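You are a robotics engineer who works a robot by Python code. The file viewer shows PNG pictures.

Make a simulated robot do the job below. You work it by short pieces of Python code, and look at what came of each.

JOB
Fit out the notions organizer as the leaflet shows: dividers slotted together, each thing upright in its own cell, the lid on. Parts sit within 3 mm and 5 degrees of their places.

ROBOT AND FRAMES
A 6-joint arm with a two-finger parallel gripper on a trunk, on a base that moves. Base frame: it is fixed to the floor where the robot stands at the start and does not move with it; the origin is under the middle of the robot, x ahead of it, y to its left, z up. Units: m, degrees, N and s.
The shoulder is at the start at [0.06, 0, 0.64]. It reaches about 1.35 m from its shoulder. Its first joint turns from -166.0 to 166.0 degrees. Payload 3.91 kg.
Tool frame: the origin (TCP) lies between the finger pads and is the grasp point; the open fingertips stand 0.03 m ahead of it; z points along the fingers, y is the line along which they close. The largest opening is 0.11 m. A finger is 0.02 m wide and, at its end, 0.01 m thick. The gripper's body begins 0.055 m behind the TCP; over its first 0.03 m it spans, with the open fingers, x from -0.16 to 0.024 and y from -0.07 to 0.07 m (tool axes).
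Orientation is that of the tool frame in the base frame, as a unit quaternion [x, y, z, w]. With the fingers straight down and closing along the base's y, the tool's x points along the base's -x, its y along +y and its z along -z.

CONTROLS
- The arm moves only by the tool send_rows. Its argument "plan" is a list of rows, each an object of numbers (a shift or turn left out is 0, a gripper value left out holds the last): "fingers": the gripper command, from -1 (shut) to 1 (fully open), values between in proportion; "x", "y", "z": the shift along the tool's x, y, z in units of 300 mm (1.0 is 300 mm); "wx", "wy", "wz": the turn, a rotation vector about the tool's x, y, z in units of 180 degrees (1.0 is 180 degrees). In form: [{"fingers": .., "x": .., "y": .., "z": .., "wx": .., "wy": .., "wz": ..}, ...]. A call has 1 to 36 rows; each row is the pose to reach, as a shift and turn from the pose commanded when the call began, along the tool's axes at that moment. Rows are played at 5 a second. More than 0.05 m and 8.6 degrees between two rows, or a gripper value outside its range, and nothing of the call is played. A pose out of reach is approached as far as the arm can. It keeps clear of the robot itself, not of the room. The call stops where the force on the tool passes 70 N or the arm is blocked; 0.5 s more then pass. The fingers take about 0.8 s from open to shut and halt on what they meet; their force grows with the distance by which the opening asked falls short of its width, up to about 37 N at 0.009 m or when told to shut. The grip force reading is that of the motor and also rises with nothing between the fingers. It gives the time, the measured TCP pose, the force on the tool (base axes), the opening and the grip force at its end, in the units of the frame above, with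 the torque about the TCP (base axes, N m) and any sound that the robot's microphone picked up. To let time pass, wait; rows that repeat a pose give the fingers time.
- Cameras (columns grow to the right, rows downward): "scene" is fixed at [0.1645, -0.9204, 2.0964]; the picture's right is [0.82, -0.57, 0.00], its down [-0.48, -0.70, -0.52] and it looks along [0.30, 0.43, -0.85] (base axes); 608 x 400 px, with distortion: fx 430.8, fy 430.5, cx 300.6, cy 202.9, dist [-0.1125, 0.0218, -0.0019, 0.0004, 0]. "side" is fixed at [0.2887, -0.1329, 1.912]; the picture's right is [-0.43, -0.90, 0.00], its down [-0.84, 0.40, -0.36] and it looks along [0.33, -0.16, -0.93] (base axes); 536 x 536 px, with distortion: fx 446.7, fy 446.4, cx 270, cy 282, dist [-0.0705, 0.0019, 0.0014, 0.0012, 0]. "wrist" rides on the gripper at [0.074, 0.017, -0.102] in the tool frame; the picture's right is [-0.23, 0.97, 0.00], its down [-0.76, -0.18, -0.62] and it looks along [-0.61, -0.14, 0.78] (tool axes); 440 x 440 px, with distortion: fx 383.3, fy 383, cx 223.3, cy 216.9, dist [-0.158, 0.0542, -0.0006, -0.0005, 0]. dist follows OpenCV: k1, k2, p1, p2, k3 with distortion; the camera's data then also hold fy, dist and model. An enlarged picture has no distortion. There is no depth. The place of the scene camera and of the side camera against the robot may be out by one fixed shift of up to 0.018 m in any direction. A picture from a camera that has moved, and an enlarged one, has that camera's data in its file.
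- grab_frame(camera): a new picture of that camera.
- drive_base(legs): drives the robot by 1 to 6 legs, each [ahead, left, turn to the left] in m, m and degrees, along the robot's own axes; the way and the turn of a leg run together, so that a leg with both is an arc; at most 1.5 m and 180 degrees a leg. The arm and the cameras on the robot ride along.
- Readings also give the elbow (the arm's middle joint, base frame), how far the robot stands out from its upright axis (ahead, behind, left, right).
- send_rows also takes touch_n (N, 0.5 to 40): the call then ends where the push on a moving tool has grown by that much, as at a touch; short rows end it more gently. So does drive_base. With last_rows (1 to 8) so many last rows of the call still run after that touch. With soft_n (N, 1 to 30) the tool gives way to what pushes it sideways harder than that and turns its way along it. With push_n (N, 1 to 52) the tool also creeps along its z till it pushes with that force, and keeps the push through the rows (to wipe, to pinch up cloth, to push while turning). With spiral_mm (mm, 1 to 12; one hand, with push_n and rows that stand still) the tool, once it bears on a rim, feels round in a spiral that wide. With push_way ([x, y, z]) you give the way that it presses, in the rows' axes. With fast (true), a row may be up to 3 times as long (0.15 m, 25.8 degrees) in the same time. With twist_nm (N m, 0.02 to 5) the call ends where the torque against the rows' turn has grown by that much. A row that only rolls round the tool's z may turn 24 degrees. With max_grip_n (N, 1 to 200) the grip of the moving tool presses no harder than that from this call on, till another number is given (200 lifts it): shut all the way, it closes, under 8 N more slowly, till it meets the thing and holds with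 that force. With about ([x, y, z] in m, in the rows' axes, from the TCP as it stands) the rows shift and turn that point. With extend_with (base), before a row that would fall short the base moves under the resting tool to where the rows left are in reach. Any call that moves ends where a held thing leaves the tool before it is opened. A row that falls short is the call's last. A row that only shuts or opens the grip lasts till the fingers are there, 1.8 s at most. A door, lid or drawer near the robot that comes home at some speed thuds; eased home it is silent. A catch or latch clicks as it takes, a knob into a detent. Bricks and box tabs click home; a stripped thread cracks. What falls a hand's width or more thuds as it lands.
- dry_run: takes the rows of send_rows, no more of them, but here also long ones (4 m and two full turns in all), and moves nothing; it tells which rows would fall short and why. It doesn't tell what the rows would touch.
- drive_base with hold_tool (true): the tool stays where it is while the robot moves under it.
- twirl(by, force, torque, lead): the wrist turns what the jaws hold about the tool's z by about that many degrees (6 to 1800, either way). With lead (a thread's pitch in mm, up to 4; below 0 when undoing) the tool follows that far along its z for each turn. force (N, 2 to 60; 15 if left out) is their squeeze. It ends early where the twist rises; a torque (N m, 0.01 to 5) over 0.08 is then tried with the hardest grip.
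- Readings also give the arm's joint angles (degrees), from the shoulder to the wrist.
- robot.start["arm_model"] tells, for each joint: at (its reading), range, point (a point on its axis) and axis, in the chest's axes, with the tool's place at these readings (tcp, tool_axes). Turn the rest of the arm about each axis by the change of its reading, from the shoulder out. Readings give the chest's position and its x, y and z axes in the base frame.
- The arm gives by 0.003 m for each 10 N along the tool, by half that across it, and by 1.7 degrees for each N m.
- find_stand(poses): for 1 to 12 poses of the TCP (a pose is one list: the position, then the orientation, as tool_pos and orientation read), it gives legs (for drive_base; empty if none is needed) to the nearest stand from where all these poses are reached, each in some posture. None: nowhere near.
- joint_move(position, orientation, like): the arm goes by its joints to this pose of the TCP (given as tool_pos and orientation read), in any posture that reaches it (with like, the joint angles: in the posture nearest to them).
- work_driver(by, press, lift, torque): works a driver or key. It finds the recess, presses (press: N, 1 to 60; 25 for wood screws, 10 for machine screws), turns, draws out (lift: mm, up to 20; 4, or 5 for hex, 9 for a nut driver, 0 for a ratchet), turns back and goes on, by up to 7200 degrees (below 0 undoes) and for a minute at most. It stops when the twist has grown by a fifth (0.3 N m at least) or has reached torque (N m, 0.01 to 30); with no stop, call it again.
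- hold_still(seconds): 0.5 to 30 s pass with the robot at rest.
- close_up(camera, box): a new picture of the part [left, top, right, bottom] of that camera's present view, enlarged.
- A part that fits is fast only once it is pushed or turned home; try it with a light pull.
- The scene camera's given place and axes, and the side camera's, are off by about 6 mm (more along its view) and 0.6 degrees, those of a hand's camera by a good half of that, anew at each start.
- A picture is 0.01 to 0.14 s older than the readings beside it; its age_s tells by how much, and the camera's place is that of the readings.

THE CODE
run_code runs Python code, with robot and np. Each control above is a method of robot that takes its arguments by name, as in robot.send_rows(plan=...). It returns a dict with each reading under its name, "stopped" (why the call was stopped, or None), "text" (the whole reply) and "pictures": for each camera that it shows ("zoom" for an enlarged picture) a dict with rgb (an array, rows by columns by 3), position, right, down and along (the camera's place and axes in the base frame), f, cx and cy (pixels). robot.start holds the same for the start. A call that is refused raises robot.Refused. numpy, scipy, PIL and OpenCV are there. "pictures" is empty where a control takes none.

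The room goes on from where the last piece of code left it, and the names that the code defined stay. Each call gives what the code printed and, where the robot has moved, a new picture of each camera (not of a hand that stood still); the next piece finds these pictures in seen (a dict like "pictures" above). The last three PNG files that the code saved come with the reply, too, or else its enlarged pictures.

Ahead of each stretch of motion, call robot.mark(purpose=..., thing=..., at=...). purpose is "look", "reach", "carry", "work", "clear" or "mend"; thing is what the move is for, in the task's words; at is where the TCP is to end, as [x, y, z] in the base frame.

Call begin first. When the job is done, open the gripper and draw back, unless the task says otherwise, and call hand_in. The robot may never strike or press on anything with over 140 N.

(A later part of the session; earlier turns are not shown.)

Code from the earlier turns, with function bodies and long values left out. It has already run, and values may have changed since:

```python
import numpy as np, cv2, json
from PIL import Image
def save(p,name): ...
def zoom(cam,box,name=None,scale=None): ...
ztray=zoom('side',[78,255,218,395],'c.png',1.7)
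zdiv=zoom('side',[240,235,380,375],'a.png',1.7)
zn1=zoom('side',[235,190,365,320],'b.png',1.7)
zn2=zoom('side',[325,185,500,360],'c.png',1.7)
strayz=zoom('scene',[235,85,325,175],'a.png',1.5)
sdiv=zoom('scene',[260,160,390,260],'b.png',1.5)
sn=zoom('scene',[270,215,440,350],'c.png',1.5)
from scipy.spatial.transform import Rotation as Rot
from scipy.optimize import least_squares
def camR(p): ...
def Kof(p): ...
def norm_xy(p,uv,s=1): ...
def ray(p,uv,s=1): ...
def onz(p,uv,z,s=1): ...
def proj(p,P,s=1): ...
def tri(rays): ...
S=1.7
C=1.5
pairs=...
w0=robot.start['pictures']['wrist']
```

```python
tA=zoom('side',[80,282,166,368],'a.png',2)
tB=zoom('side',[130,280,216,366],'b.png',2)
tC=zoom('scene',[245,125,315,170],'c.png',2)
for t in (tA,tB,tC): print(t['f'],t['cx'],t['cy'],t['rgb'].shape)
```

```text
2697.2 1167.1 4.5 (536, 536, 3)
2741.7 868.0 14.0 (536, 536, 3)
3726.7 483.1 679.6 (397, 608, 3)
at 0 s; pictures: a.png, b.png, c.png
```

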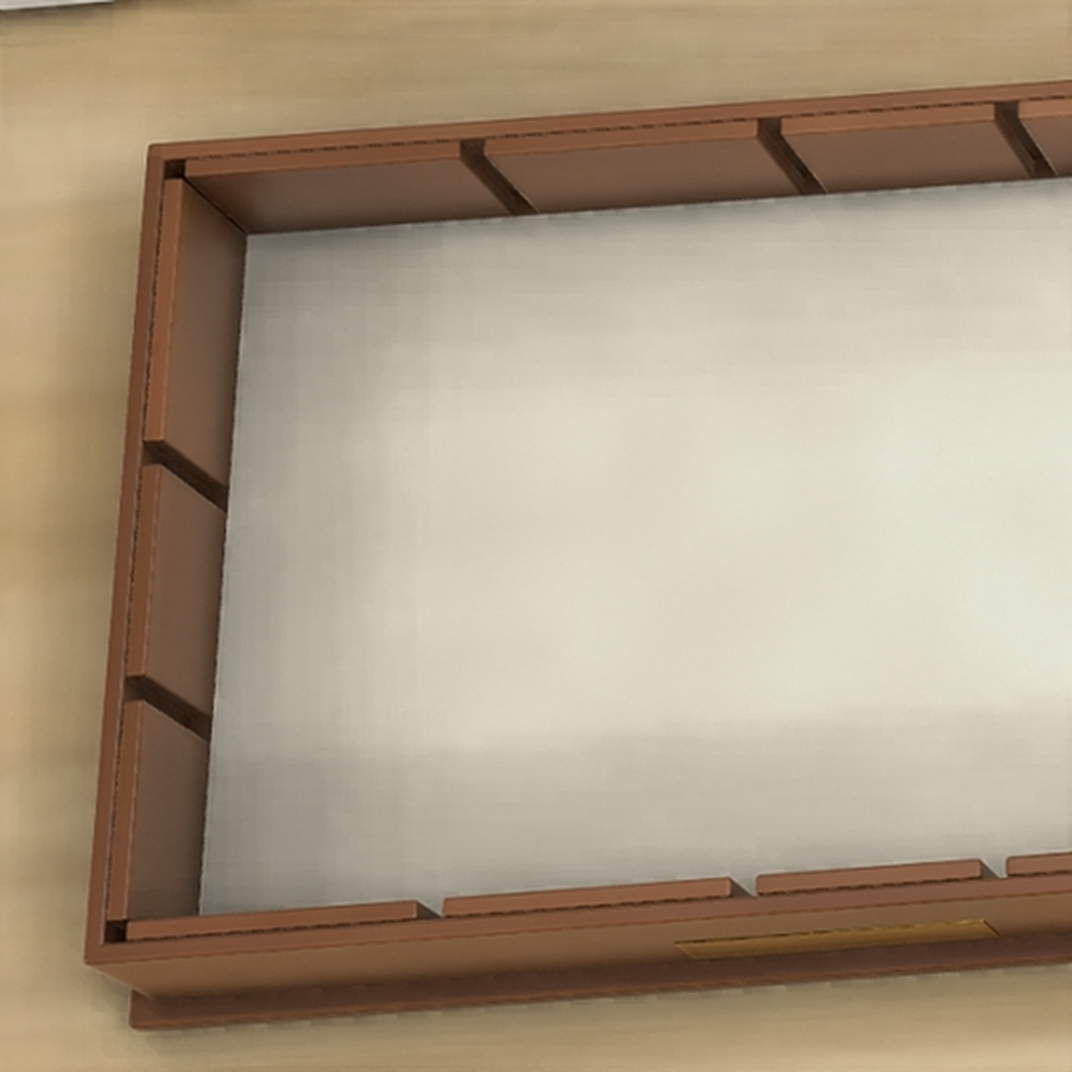

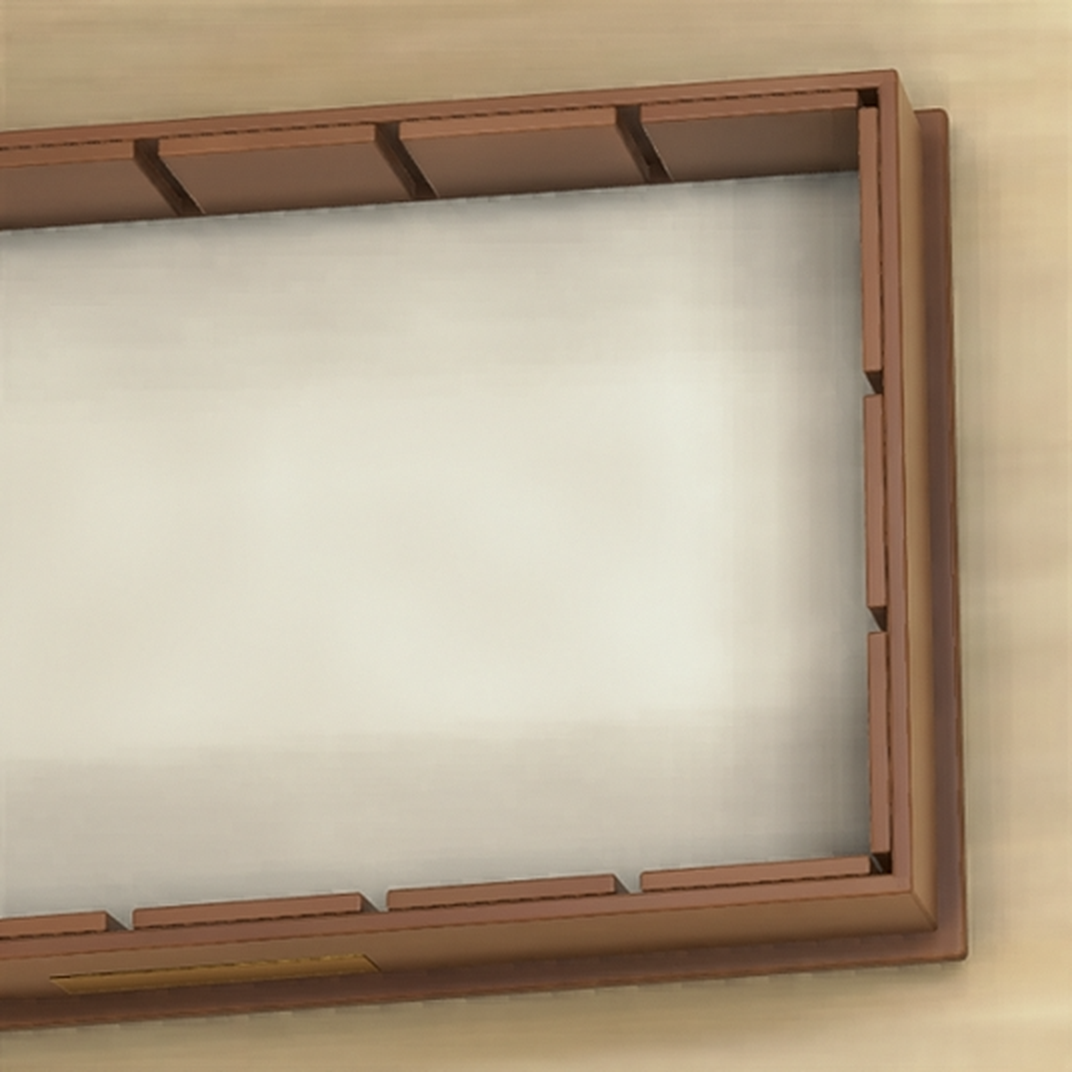

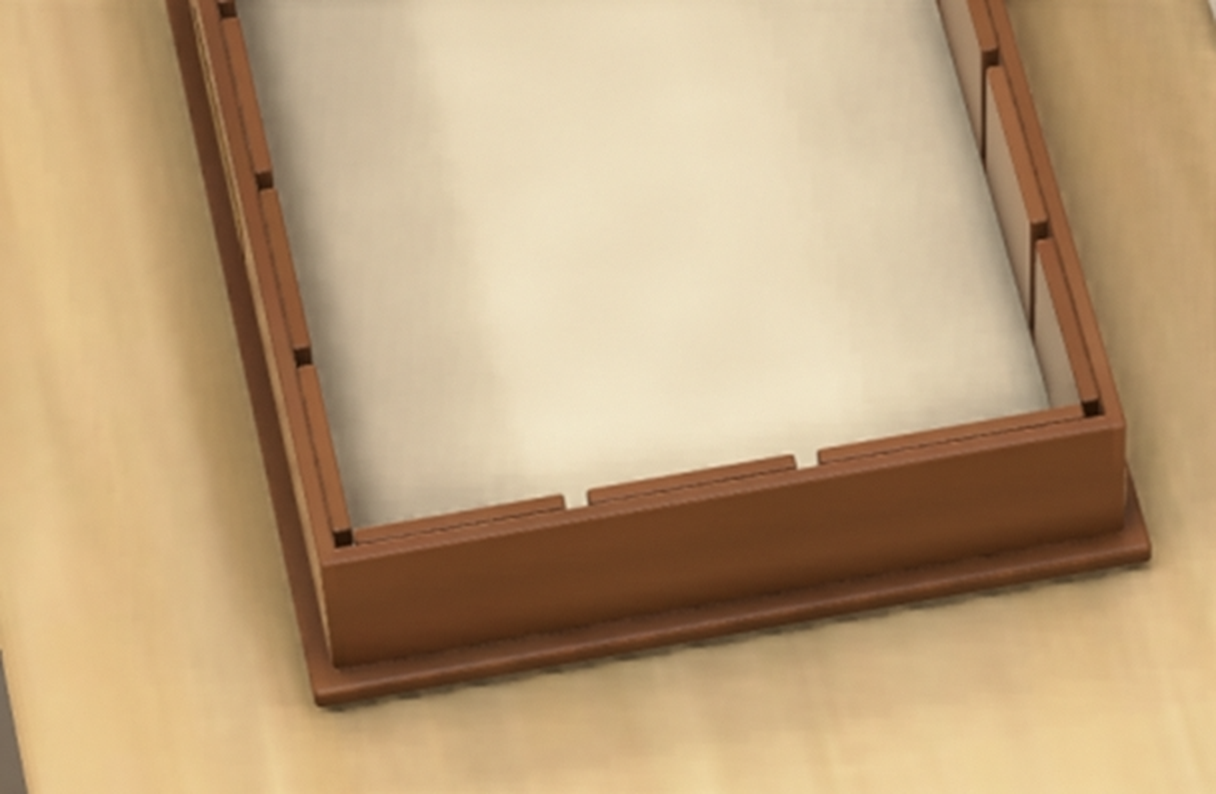

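```python
import time, pickle
def mosaic(cam,box,k=6,ov=8):
    """stitch enlarged pictures of box into one pinhole picture with f=k*f0"""
    W,H={'side':(536,536),'scene':(608,400),'wrist':(440,440)}[cam]
    tw,th=int(W/k),int(H/k)
    l,t,r,b=box
    nx=max(1,int(np.ceil((r-l-ov)/(tw-ov)))); ny=max(1,int(np.ceil((b-t-ov)/(th-ov))))
    xs=np.linspace(l,r-tw,nx) if nx>1 else [min(max((l+r-tw)/2,0),W-tw)]
    ys=np.linspace(t,b-th,ny) if ny>1 else [min(max((t+b-th)/2,0),H-th)]
    tiles=[zoom(cam,[round(x),round(y),round(x)+tw,round(y)+th]) for y in ys for x in xs]
    f=k*robot.start['pictures'][cam]['f']
    lo=np.min([[-z['cx']/z['f'],-z['cy']/z['f']] for z in tiles],0)
    hi=np.max([[(z['rgb'].shape[1]-z['cx'])/z['f'],(z['rgb'].shape[0]-z['cy'])/z['f']] for z in tiles],0)
    cx,cy=np.round(-lo*f); w,h=((hi-lo)*f).astype(int)
    acc=np.zeros((h,w,3),np.float32); ws=np.zeros((h,w),np.float32)
    for z in tiles:
        s=f/z['f']; M=np.array([[s,0,cx-s*z['cx']],[0,s,cy-s*z['cy']]])
        hh,ww=z['rgb'].shape[:2]
        wt=np.minimum.outer(np.minimum(np.arange(hh),np.arange(hh)[::-1]),np.minimum(np.arange(ww),np.arange(ww)[::-1])).astype(np.float32)
        wt=np.clip(wt-2,0,30)
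        wi=cv2.warpAffine(wt,M,(w,h)); acc+=cv2.warpAffine(np.asarray(z['rgb'],np.float32),M,(w,h),flags=cv2.INTER_CUBIC)*wi[...,None]; ws+=wi
    rgb=np.clip(acc/np.maximum(ws,1e-6)[...,None],0,255).astype(np.uint8)
    z=tiles[0]
    return dict(rgb=rgb,position=np.array(z['position']),right=z['right'],down=z['down'],along=z['along'],f=f,cx=cx,cy=cy,cam=cam,n=len(tiles))
t0=time.time()
M_side0=mosaic('side',[70,180,500,380],6); print(time.time()-t0,M_side0['rgb'].shape,M_side0['n'])
M_scene0=mosaic('scene',[230,85,450,365],6); print(time.time()-t0,M_scene0['rgb'].shape,M_scene0['n'])
M_w0=mosaic('wrist',[80,80,440,310],3); print(time.time()-t0,M_w0['rgb'].shape,M_w0['n'])
save(M_side0,'a.png');save(M_scene0,'b.png');save(M_w0,'c.png')
```

```text
25.06970500946045 (1238, 2636, 3) 18
38.359803915023804 (1727, 1374, 3) 15
42.54453110694885 (750, 1144, 3) 6
at 0 s; pictures: b.png, c.png
```

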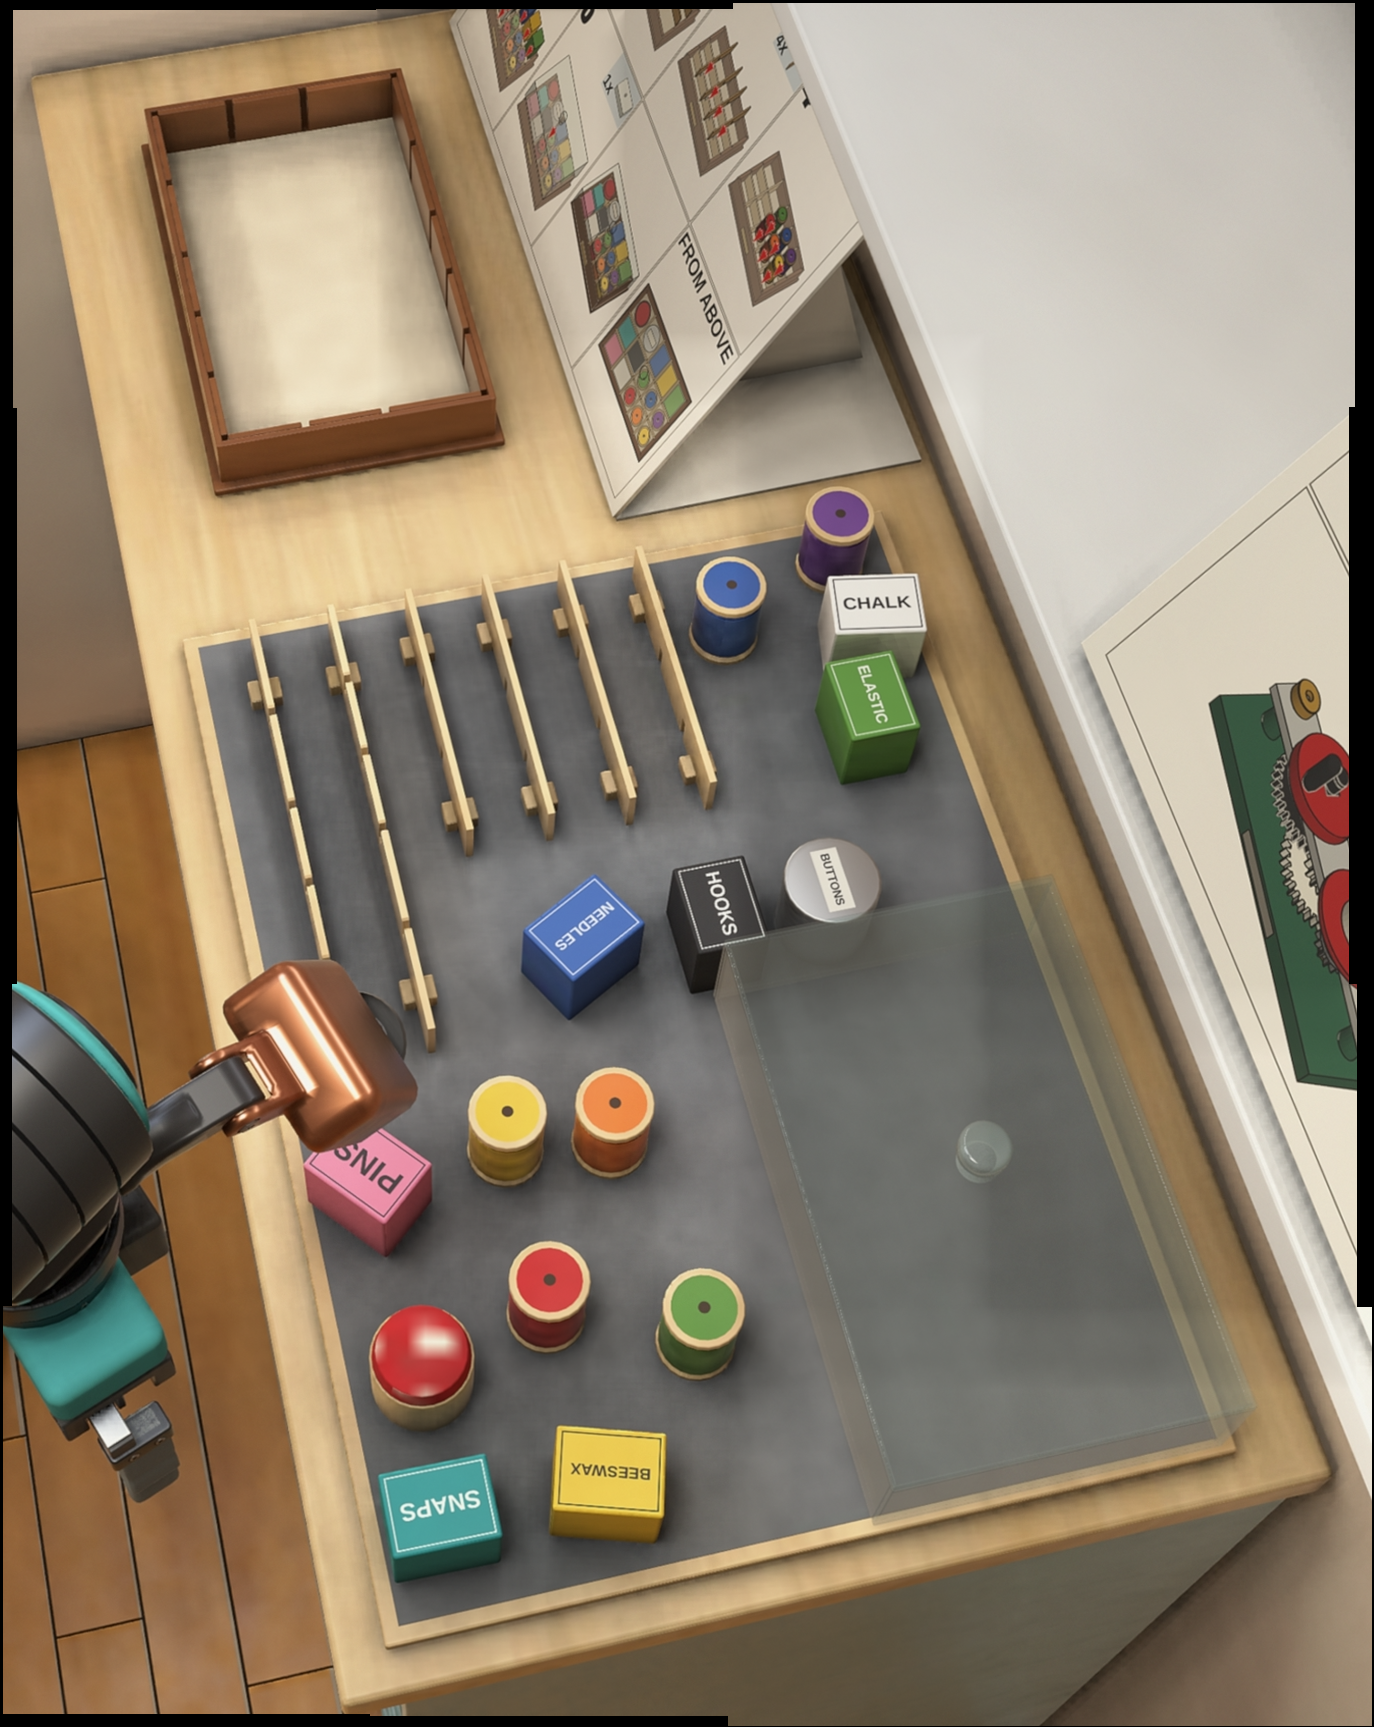

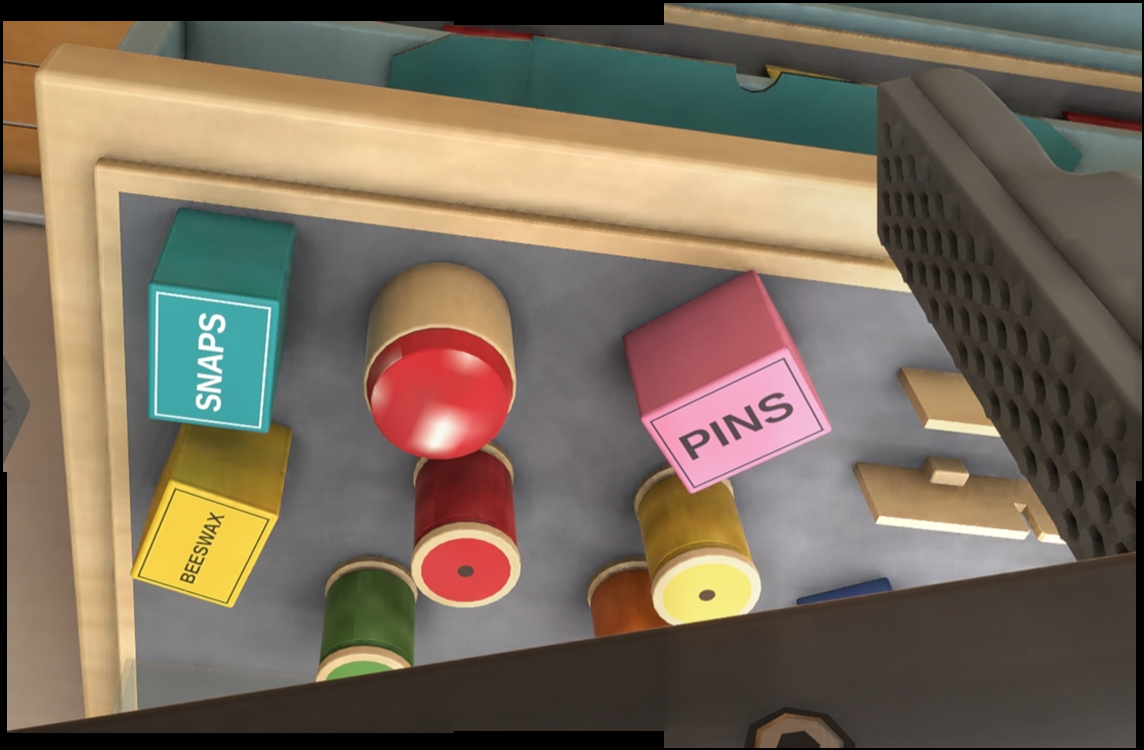

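```python
Image.fromarray(M_side0['rgb'][:,:1400]).save('a.png'); Image.fromarray(M_side0['rgb'][:,1300:]).save('b.png')
for m in (M_side0,M_scene0,M_w0): print(m['f'],m['cx'],m['cy'])
import os; print(os.cpu_count())
```

```text
2680.2 1226.0 633.0
2584.8 441.0 722.0
1149.9 448.0 447.0
2
at 0 s; pictures: a.png, b.png
```

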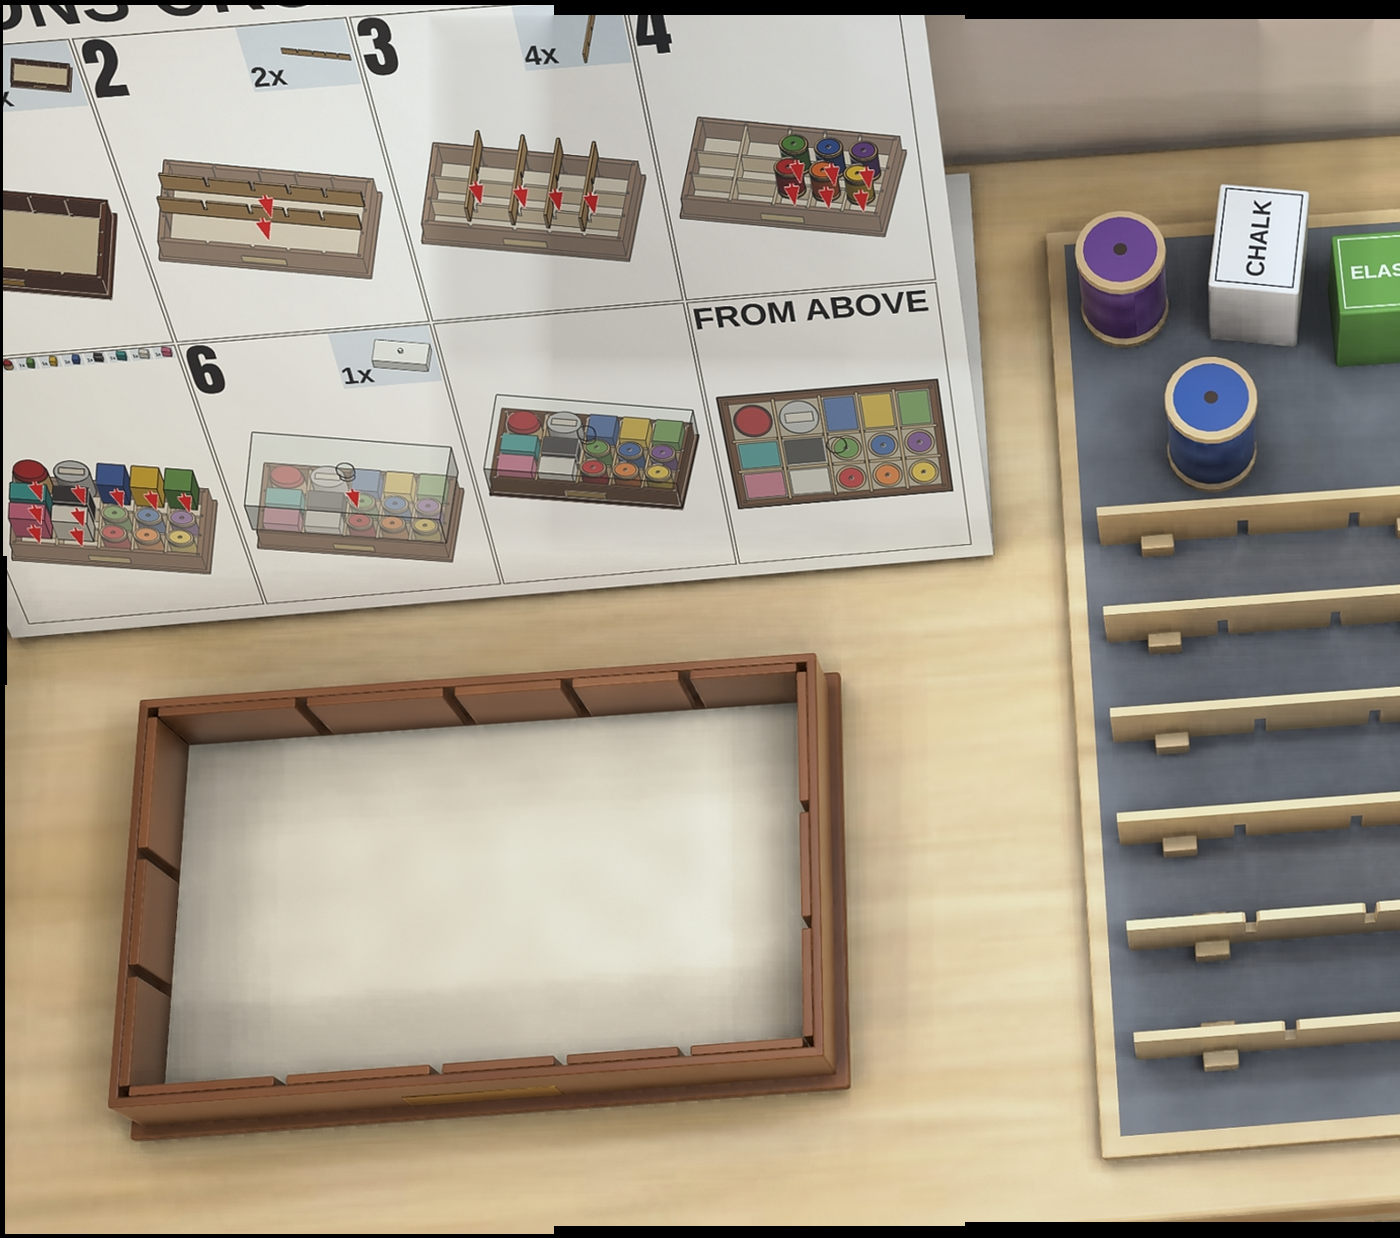

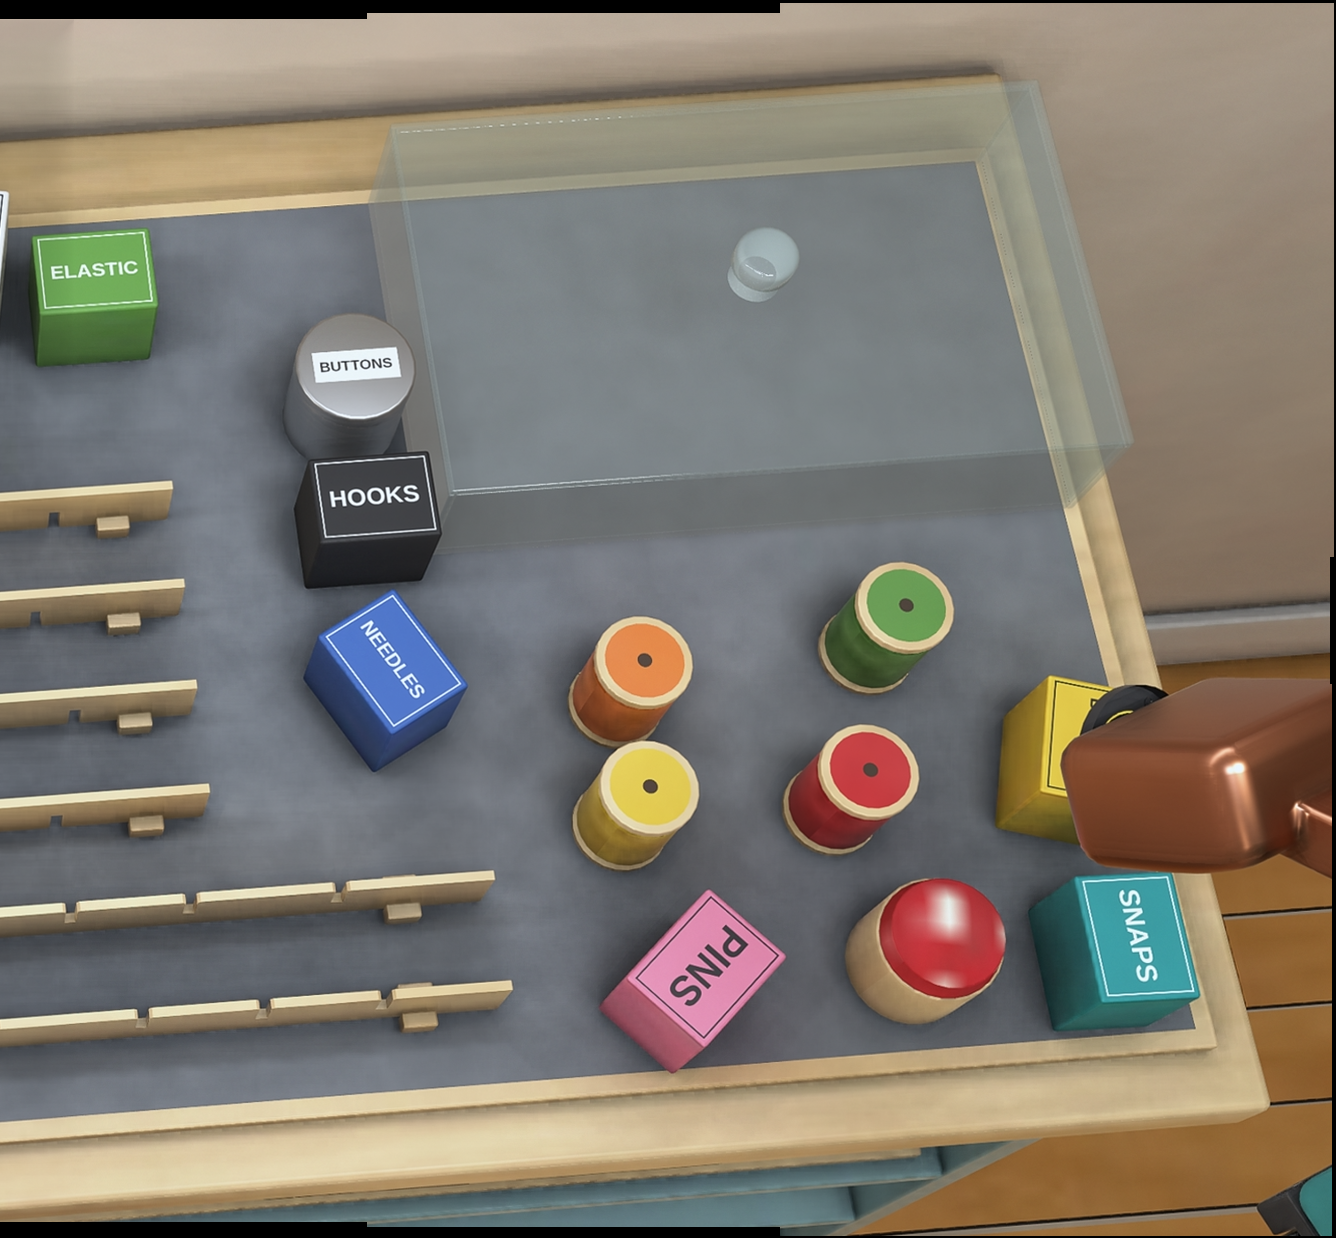

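```python
NOM={c:(np.array(robot.start['pictures'][c]['position']),camR(robot.start['pictures'][c])) for c in ('side','scene')}
# nominal wrist mount
pw=np.array([0.074,0.017,-0.102])
q0=Rot.from_quat(robot.start['orientation']).as_matrix()
print(q0.T@(w0['position']-np.array(robot.start['tool_pos'])), (q0.T@camR(w0)).T)
obs={
'purple':{'side':(1120,249),'scene':(840,513)},'blue':{'side':(1211,397),'scene':(732,584)},
'orange':{'side':(1945,660),'scene':(615,1103)},'yellow':{'side':(1950,786),'scene':(507,1111),'w0':(707,595)},
'red':{'side':(2170,770),'scene':(549,1279),'w0':(466,571)},'green':{'side':(2206,605),'scene':(704,1307)},
'matFL':{'side':(1120,1136),'scene':(199,648)},'matFR':{'side':(2495,1029),'scene':(399,1626),'w0':(119,192)},
'tFL':{'side':(108,1105),'scene':(145,110)},'tBL':{'side':(141,701),'scene':(401,69)},'tBR':{'side':(815,654),'scene':(492,396)},'tFR':{'side':(824,1056),'scene':(217,445)},
}
lab={'snaps':{'side':[(2467,877),(2492,991),(2407,994),(2384,880)],'scene':[(496,1534),(397,1546),(384,1473),(482,1461)],'w0':[(155,413),(156,292),(272,301),(262,424)]},
'pins':{'side':[(2078,957),(1999,1037),(1935,978),(2011,898)],'w0':[(651,420),(783,351),(821,425),(695,487)],'scene':[(386,1211),None,None,(425,1170)]},
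'beeswax':{'scene':[(657,1509),(557,1503),(561,1433),(661,1439)],'w0':[(140,575),(177,488),(270,517),(228,599)]},
'needles':{'side':[(1691,598),(1759,682),(1694,724),(1626,640)],'scene':[(638,921),(573,974),(530,934),(594,881)]},
'hooks':{'side':[(1615,460),(1724,456),(1736,532),(1626,538)],'scene':[(742,861),(764,937),(697,948),(676,872)]},
'elastic':{'side':[(1339,240),(1445,234),(1452,301),(1345,308)],'scene':[(887,656),(913,726),(852,737),(828,666)]},
'chalk':{'side':[(1216,280),(1226,190),(1303,195),(1295,286)],'scene':[(833,580),(913,579),(920,626),(838,628)]}}
for n,d in lab.items():
    for i in range(4): obs[f'{n}{i}']={v:l[i] for v,l in d.items() if l[i] is not None}
V0={'side':M_side0,'scene':M_scene0,'w0':M_w0}
def corr(p,x):
    q=dict(p); R=Rot.from_rotvec(x[3:]).as_matrix()@camR(p); q['position']=p['position']+x[:3]; q['right'],q['down'],q['along']=R.T; return q
names=list(obs)
P0=np.array([tri([ray(V0[v],uv) for v,uv in obs[n].items()])[0] for n in names])
def res(x):
    r=[];P=x[18:].reshape(-1,3)
    for i,v in enumerate(V0):
        q=corr(V0[v],x[6*i:6*i+6]); idx=[j for j,n in enumerate(names) if v in obs[n]]
        r.append((proj(q,P[idx])-np.array([obs[names[j]][v] for j in idx])).ravel()/0.7)
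    r+= [x[0:3]/.012,x[3:6]/.007,x[6:9]/.012,x[9:12]/.007,x[12:15]/.002,x[15:18]/.004]
    z=P[:6,2]; r.append((z-z.mean())/.0002); z=P[6:8,2]; r.append((z-z.mean())/.0002); z=P[8:12,2]; r.append((z-z.mean())/.0002)
    for k in range(7): z=P[12+4*k:16+4*k,2]; r.append((z-z.mean())/.0002)
    return np.concatenate(r)
s=least_squares(res,np.r_[np.zeros(18),P0.ravel()],x_scale=.001,loss='soft_l1')
print(np.sqrt(np.mean(s.fun**2)),s.x[:18].reshape(3,6))
PT=dict(zip(names,s.x[18:].reshape(-1,3)))
for n in names[:12]: print(n,PT[n])
for n in lab:
    c=np.array([PT[f'{n}{i}'] for i in range(4)]); print(n,c.mean(0),np.linalg.norm(c-np.roll(c,-1,0),axis=1))
cx0=s.x[:18].reshape(3,6)
sd=corr(robot.start['pictures']['side'],cx0[0]); sc=corr(robot.start['pictures']['scene'],cx0[1])
print('poster1',tri([ray(sd,(202,113)),ray(sc,(338,38))]),'poster2',tri([ray(sd,(517,97)),ray(sc,(409,191))]))
sdm=corr(M_side0,cx0[0]); scm=corr(M_scene0,cx0[1])
print('leaf BR',tri([ray(sdm,(992,553)),ray(scm,(617,514))]),'leaf mid',tri([ray(sdm,(935,280)),ray(scm,(738,353))]),tri([ray(sdm,(686,302)),ray(scm,(688,224))]))
zoom('side',[440,0,536,130],'a.png');zoom('scene',[300,0,440,210],'b.png',1.5);zoom('side',[0,130,170,440],'c.png',1.5)
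```

```text
[ 0.0749  0.0181 -0.1018] [[-0.2245  0.9745  0.0002]
 [-0.7604 -0.175  -0.6255]
 [-0.6095 -0.1405  0.7803]]
1.508828385291055 [[-0.0029 -0.0112 -0.0019 -0.0047 -0.0037 -0.0032]
 [ 0.0009 -0.009   0.0022 -0.0092  0.0082  0.0163]
 [ 0.0001  0.0004 -0.      0.0026  0.003  -0.0012]]
purple [ 0.8141 -0.3512  0.9219]
blue [ 0.7351 -0.3559  0.9218]
orange [ 0.5049 -0.5678  0.9218]
yellow [ 0.459  -0.5423  0.9218]
red [ 0.4276 -0.6229  0.9218]
green [ 0.4801 -0.674   0.9218]
matFL [ 0.4853 -0.1971  0.8677]
matFR [ 0.2884 -0.7056  0.8677]
tFL [0.6528 0.1428 0.9072]
tBL [0.804  0.0832 0.9072]
tBR [ 0.7063 -0.166   0.9073]
tFR [ 0.554  -0.1069  0.9072]
snaps [ 0.3277 -0.6806  0.9167] [0.0449 0.033  0.0451 0.0326]
pins [ 0.3889 -0.5257  0.9156] [0.0453 0.032  0.045  0.0314]
beeswax [ 0.4001 -0.7103  0.9167] [0.0449 0.0324 0.0451 0.0322]
needles [ 0.5493 -0.4793  0.9162] [0.0441 0.0319 0.0438 0.0324]
hooks [ 0.6143 -0.5077  0.9178] [0.0448 0.0345 0.0446 0.035 ]
elastic [ 0.7563 -0.4522  0.9179] [0.0451 0.0328 0.0451 0.0327]
chalk [ 0.7951 -0.4077  0.919 ] [0.0438 0.0324 0.0444 0.0329]
poster1 (array([ 0.7246, -0.2527,  1.4248]), array([0.0034, 0.0034])) poster2 (array([ 0.5687, -0.6829,  1.4242]), array([0.0021, 0.0021]))
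leaf BR (array([ 0.7347, -0.2523,  0.8672]), array([0.0013, 0.0013])) leaf mid (array([ 0.7984, -0.2667,  0.9868]), array([0.0004, 0.0004])) (array([ 0.832 , -0.1754,  0.9854]), array([0.0003, 0.0003]))
at 0 s; pictures: a.png, b.png, c.png
```

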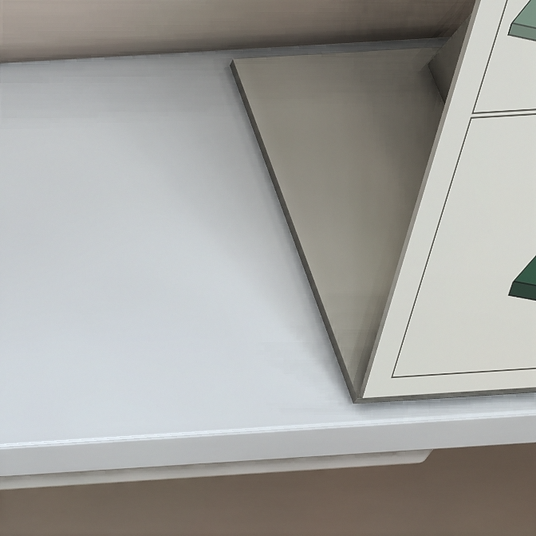

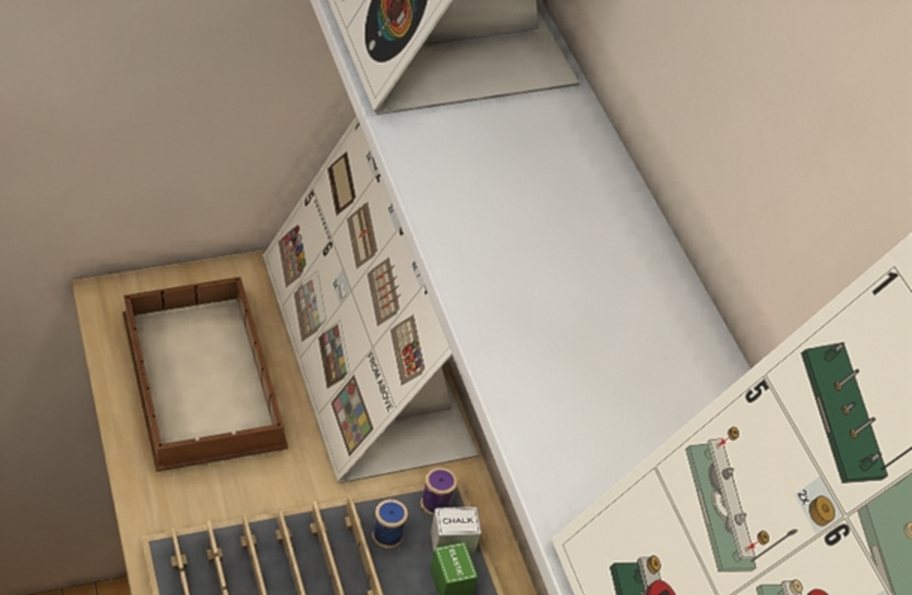

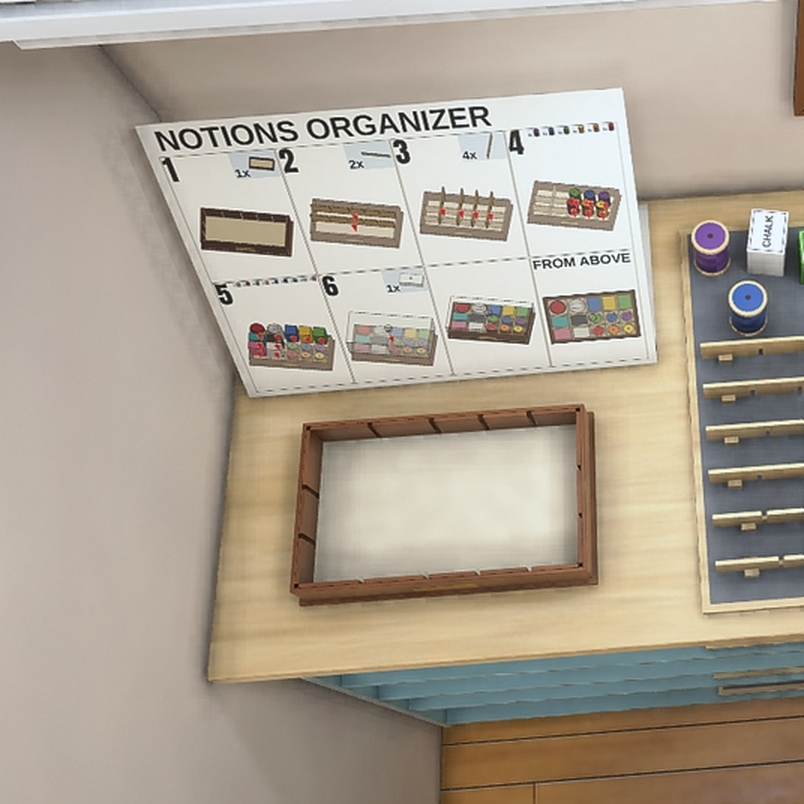

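```python
def Rz(a): return Rot.from_euler('z',a,degrees=True).as_matrix()
RD=np.diag([-1.,1,-1])
def Rtool(yaw): return Rz(yaw)@RD      # yaw = heading of the tool's -x (the nose)
def yaw_of(R): return np.degrees(np.arctan2(-R[1,0],-R[0,0]))
YAW=-21.3
Vv=Rz(YAW)[:,0]; Uu=-Rz(YAW)[:,1]
def uv_of(P): P=np.asarray(P); return np.stack([P@Uu,P@Vv,P[...,2]],-1)
ST={'p':np.array(robot.start['tool_pos'],float),'R':Rot.from_quat(robot.start['orientation']).as_matrix(),'yaw':0.0,'gap':0.11,'last':robot.start}
LOG=[]
def g2f(g): return float(np.clip(g/0.055-1,-1,1))
def rows_from(poses):
    out=[]
    for p,R,g in poses:
        d=ST['R'].T@(p-ST['p'])/0.3; w=Rot.from_matrix(ST['R'].T@R).as_rotvec()/np.pi
        r=dict(x=float(d[0]),y=float(d[1]),z=float(d[2]),wx=float(w[0]),wy=float(w[1]),wz=float(w[2]))
        if g is not None: r['fingers']=g2f(g)
        out.append(r)
    return out
def meas(r=None):
    r=r or ST['last']; return np.array(r['tool_pos'],float),Rot.from_quat(r['orientation']).as_matrix()
def show(r):
    p,R=meas(r)
    print('t',r['time_s'],'pos',p,'yaw %.2f'%yaw_of(R),'tilt',np.degrees(R[:2,2]).round(2),'cmd-meas mm',((ST['p']-p)*1e3).round(1),'F',r['contact_force'],'T',r['ft_torque'],'gap',r['finger_gap'],r['grasp_force'],'stop',r['stopped'])
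    extra=[l for l in r['text'].split('\n') if not l.startswith(('time_s','tool_pos','orientation','contact_force','ft_torque','finger_gap','grasp_force','elbow','robot x','stands','chest'))]
    print('   ',' | '.join(extra))
def play(poses,yaw_end,**kw):
    rows=rows_from(poses); assert len(rows)<=36,len(rows)
    r=robot.send_rows(plan=rows,**kw); ST['last']=r
    if r['stopped'] is None and not any(k in kw for k in('push_n','soft_n')):
        ST['p'],ST['R']=poses[-1][0].copy(),poses[-1][1].copy()
    else:
        ST['p'],ST['R']=meas(r)
    ST['yaw']=yaw_end+((yaw_of(ST['R'])-yaw_end+180)%360-180)
    if poses[-1][2] is not None: ST['gap']=poses[-1][2]
    LOG.append((dict(p=ST['p'].copy(),R=ST['R'].copy()),{k:v for k,v in r.items() if k!='pictures'})); show(r); return r
def path(wps,step=0.042,dstep=8.0,rad=0.05,acc=0.014,end_step=None):
    """wps: list of (pos,yaw,gap); rounded corners, eased speed. returns poses"""
    Q=[np.r_[ST['p'],ST['yaw'],ST['gap']]]
    grip=any(w[2] is not None for w in wps)
    for p,y,g in wps: Q.append(np.r_[p,y,Q[-1][4] if g is None else g])
    Q=np.array(Q); pts=[Q[0]]
    def ln(a,b): return max(np.linalg.norm(b[:3]-a[:3]),abs(b[3]-a[3])/dstep*step,1e-9)
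    for i in range(1,len(Q)-1):
        a,b,c=Q[i-1],Q[i],Q[i+1]
        A=b+(a-b)*min(rad/ln(a,b),.5); B=b+(c-b)*min(rad/ln(b,c),.5)
        pts+=list(np.linspace(pts[-1],A,20)[1:])
        pts+=[(1-t)**2*A+2*t*(1-t)*b+t*t*B for t in np.linspace(0,1,20)[1:]]
    pts+=list(np.linspace(pts[-1],Q[-1],20)[1:]); pts=np.array(pts)
    s=np.r_[0,np.cumsum([ln(a,b) for a,b in zip(pts[:-1],pts[1:])])]; L=s[-1]
    for n in range(1,200):
        k=np.arange(n); v=np.minimum(np.minimum((k+1)*acc,(n-k)*(end_step or acc)),step)
        if v.sum()>=L: break
    ss=np.cumsum(v)*L/v.sum()
    X=np.array([np.interp(ss,s,pts[:,j]) for j in range(5)]).T
    tilt0=Rot.from_matrix(ST['R']@Rtool(ST['yaw']).T).as_rotvec()
    return [(x[:3],Rot.from_rotvec(tilt0*(1-t/L)).as_matrix()@Rtool(x[3]),x[4] if grip else None) for x,t in zip(X,ss)]
def go(wps,kw={},**pk):
    P=path(wps,**pk); r=None
    # split if long or if the turn passes 175 deg
    while P:
        n=min(len(P),36); y=ST['yaw']; ys=[]
        for p,R,g in P[:n]:
            y=y+((yaw_of(R)-y+180)%360-180); ys.append(y)
        while abs(ys[n-1]-ST['yaw'])>179.5: n-=1
        r=play(P[:n],ys[n-1],**kw); P=P[n:]
        if r['stopped']: break
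    return r
a=onz(sdm,(1128,925),0.895);b=onz(sdm,(1794,876),0.895); cL2=(a+b)/2; print(cL2,np.linalg.norm(a-b),np.degrees(np.arctan2(*(a-b)[1::-1])))
P=path([([cL2[0],cL2[1],1.05],68.7,None)]); print(len(P))
print(robot.dry_run(plan=rows_from(P))['text'])
# copper nose
print('nose corner',tri([ray(sdm,(2365,745)),ray(scm,(330,963))]))
print('counter FL',onz(sdm,(0,0),0.86),uv_of(onz(sd,(56,394),0.862)),uv_of(onz(scm,(33,76),0.862)),uv_of(onz(scm,(452,14),0.862)))
for n in ('tFL','tBR'): print(uv_of(PT[n]))
```

```text
[ 0.5059 -0.3556  0.895 ] 0.26257876609096437 68.710764890863
11
every row is in reach
nose corner (array([ 0.3695, -0.5439,  1.1952]), array([0.0012, 0.0012]))
counter FL [1.1913 0.0494 0.86  ] [-0.4563  0.4899  0.862 ] [-0.4596  0.4912  0.862 ] [-0.4561  0.772   0.862 ]
[-0.3701  0.5563  0.9072]
[-0.1018  0.7183  0.9073]
at 0 s; pictures: scene, wrist, side
```

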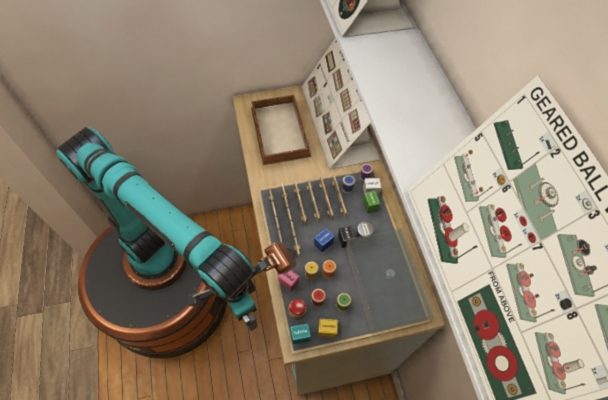

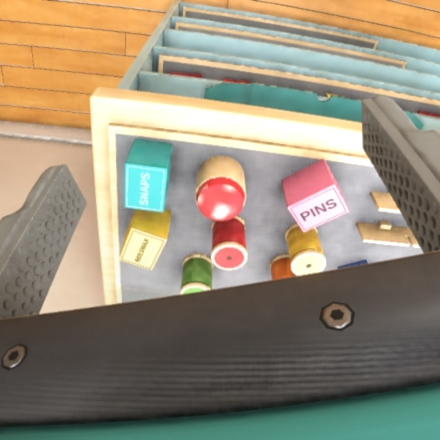

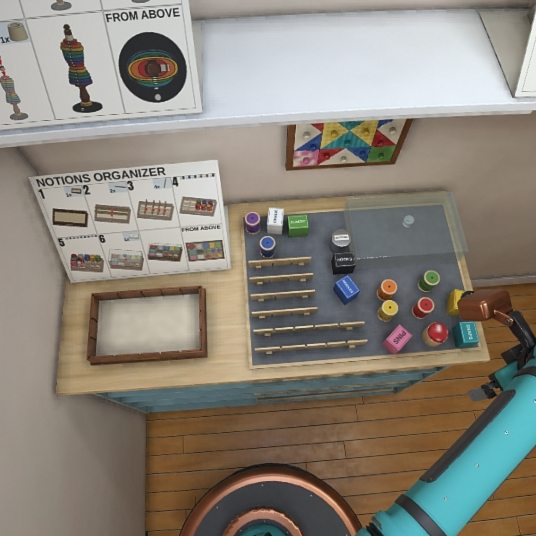

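```python
VIEWS={}
def wview(name,box=[0,0,440,310],k=3):
    m=mosaic('wrist',box,k); m['tool']=meas(); m['cmd']=(ST['p'].copy(),ST['R'].copy()); VIEWS[name]=m
    p,R=meas(); print(name,'cam in tool',R.T@(m['position']-p),Rot.from_matrix(R.T@camR(m)).as_rotvec(degrees=True))
    return m
M_w0=wview('w0')
G_side0=mosaic('side',[440,280,536,420],6); G_scene0=mosaic('scene',[180,230,300,340],6)
robot.mark(purpose='reach',thing='long divider',at=[0.506,-0.356,0.905])
r=go([([0.44,-0.41,1.08],50,None)])
m=wview('w1'); save(m,'a.png')
```

```text
w0 cam in tool [ 0.0749  0.0181 -0.1018] [-27.5487 -34.6329  98.5564]
t 3.2 pos [ 0.4392 -0.4095  1.0817] yaw 50.05 tilt [ 0.35 -0.21] cmd-meas mm [ 0.8 -0.5 -1.7] F [-0.2, -0.1, 0.6] T [-0.03, -0.03, 0.02] gap 0.1099 0.0 stop None
    joint angles: [47.4, -3.9, 0.0, 93.1, 0.2, 90.3, -97.4] | joints allow a turn about the tool's z of: [270.0, -70.0]
w1 cam in tool [ 0.0724  0.0193 -0.1014] [-27.3732 -34.424   98.8349]
at 3 s; pictures: scene, wrist, side, a.png
```

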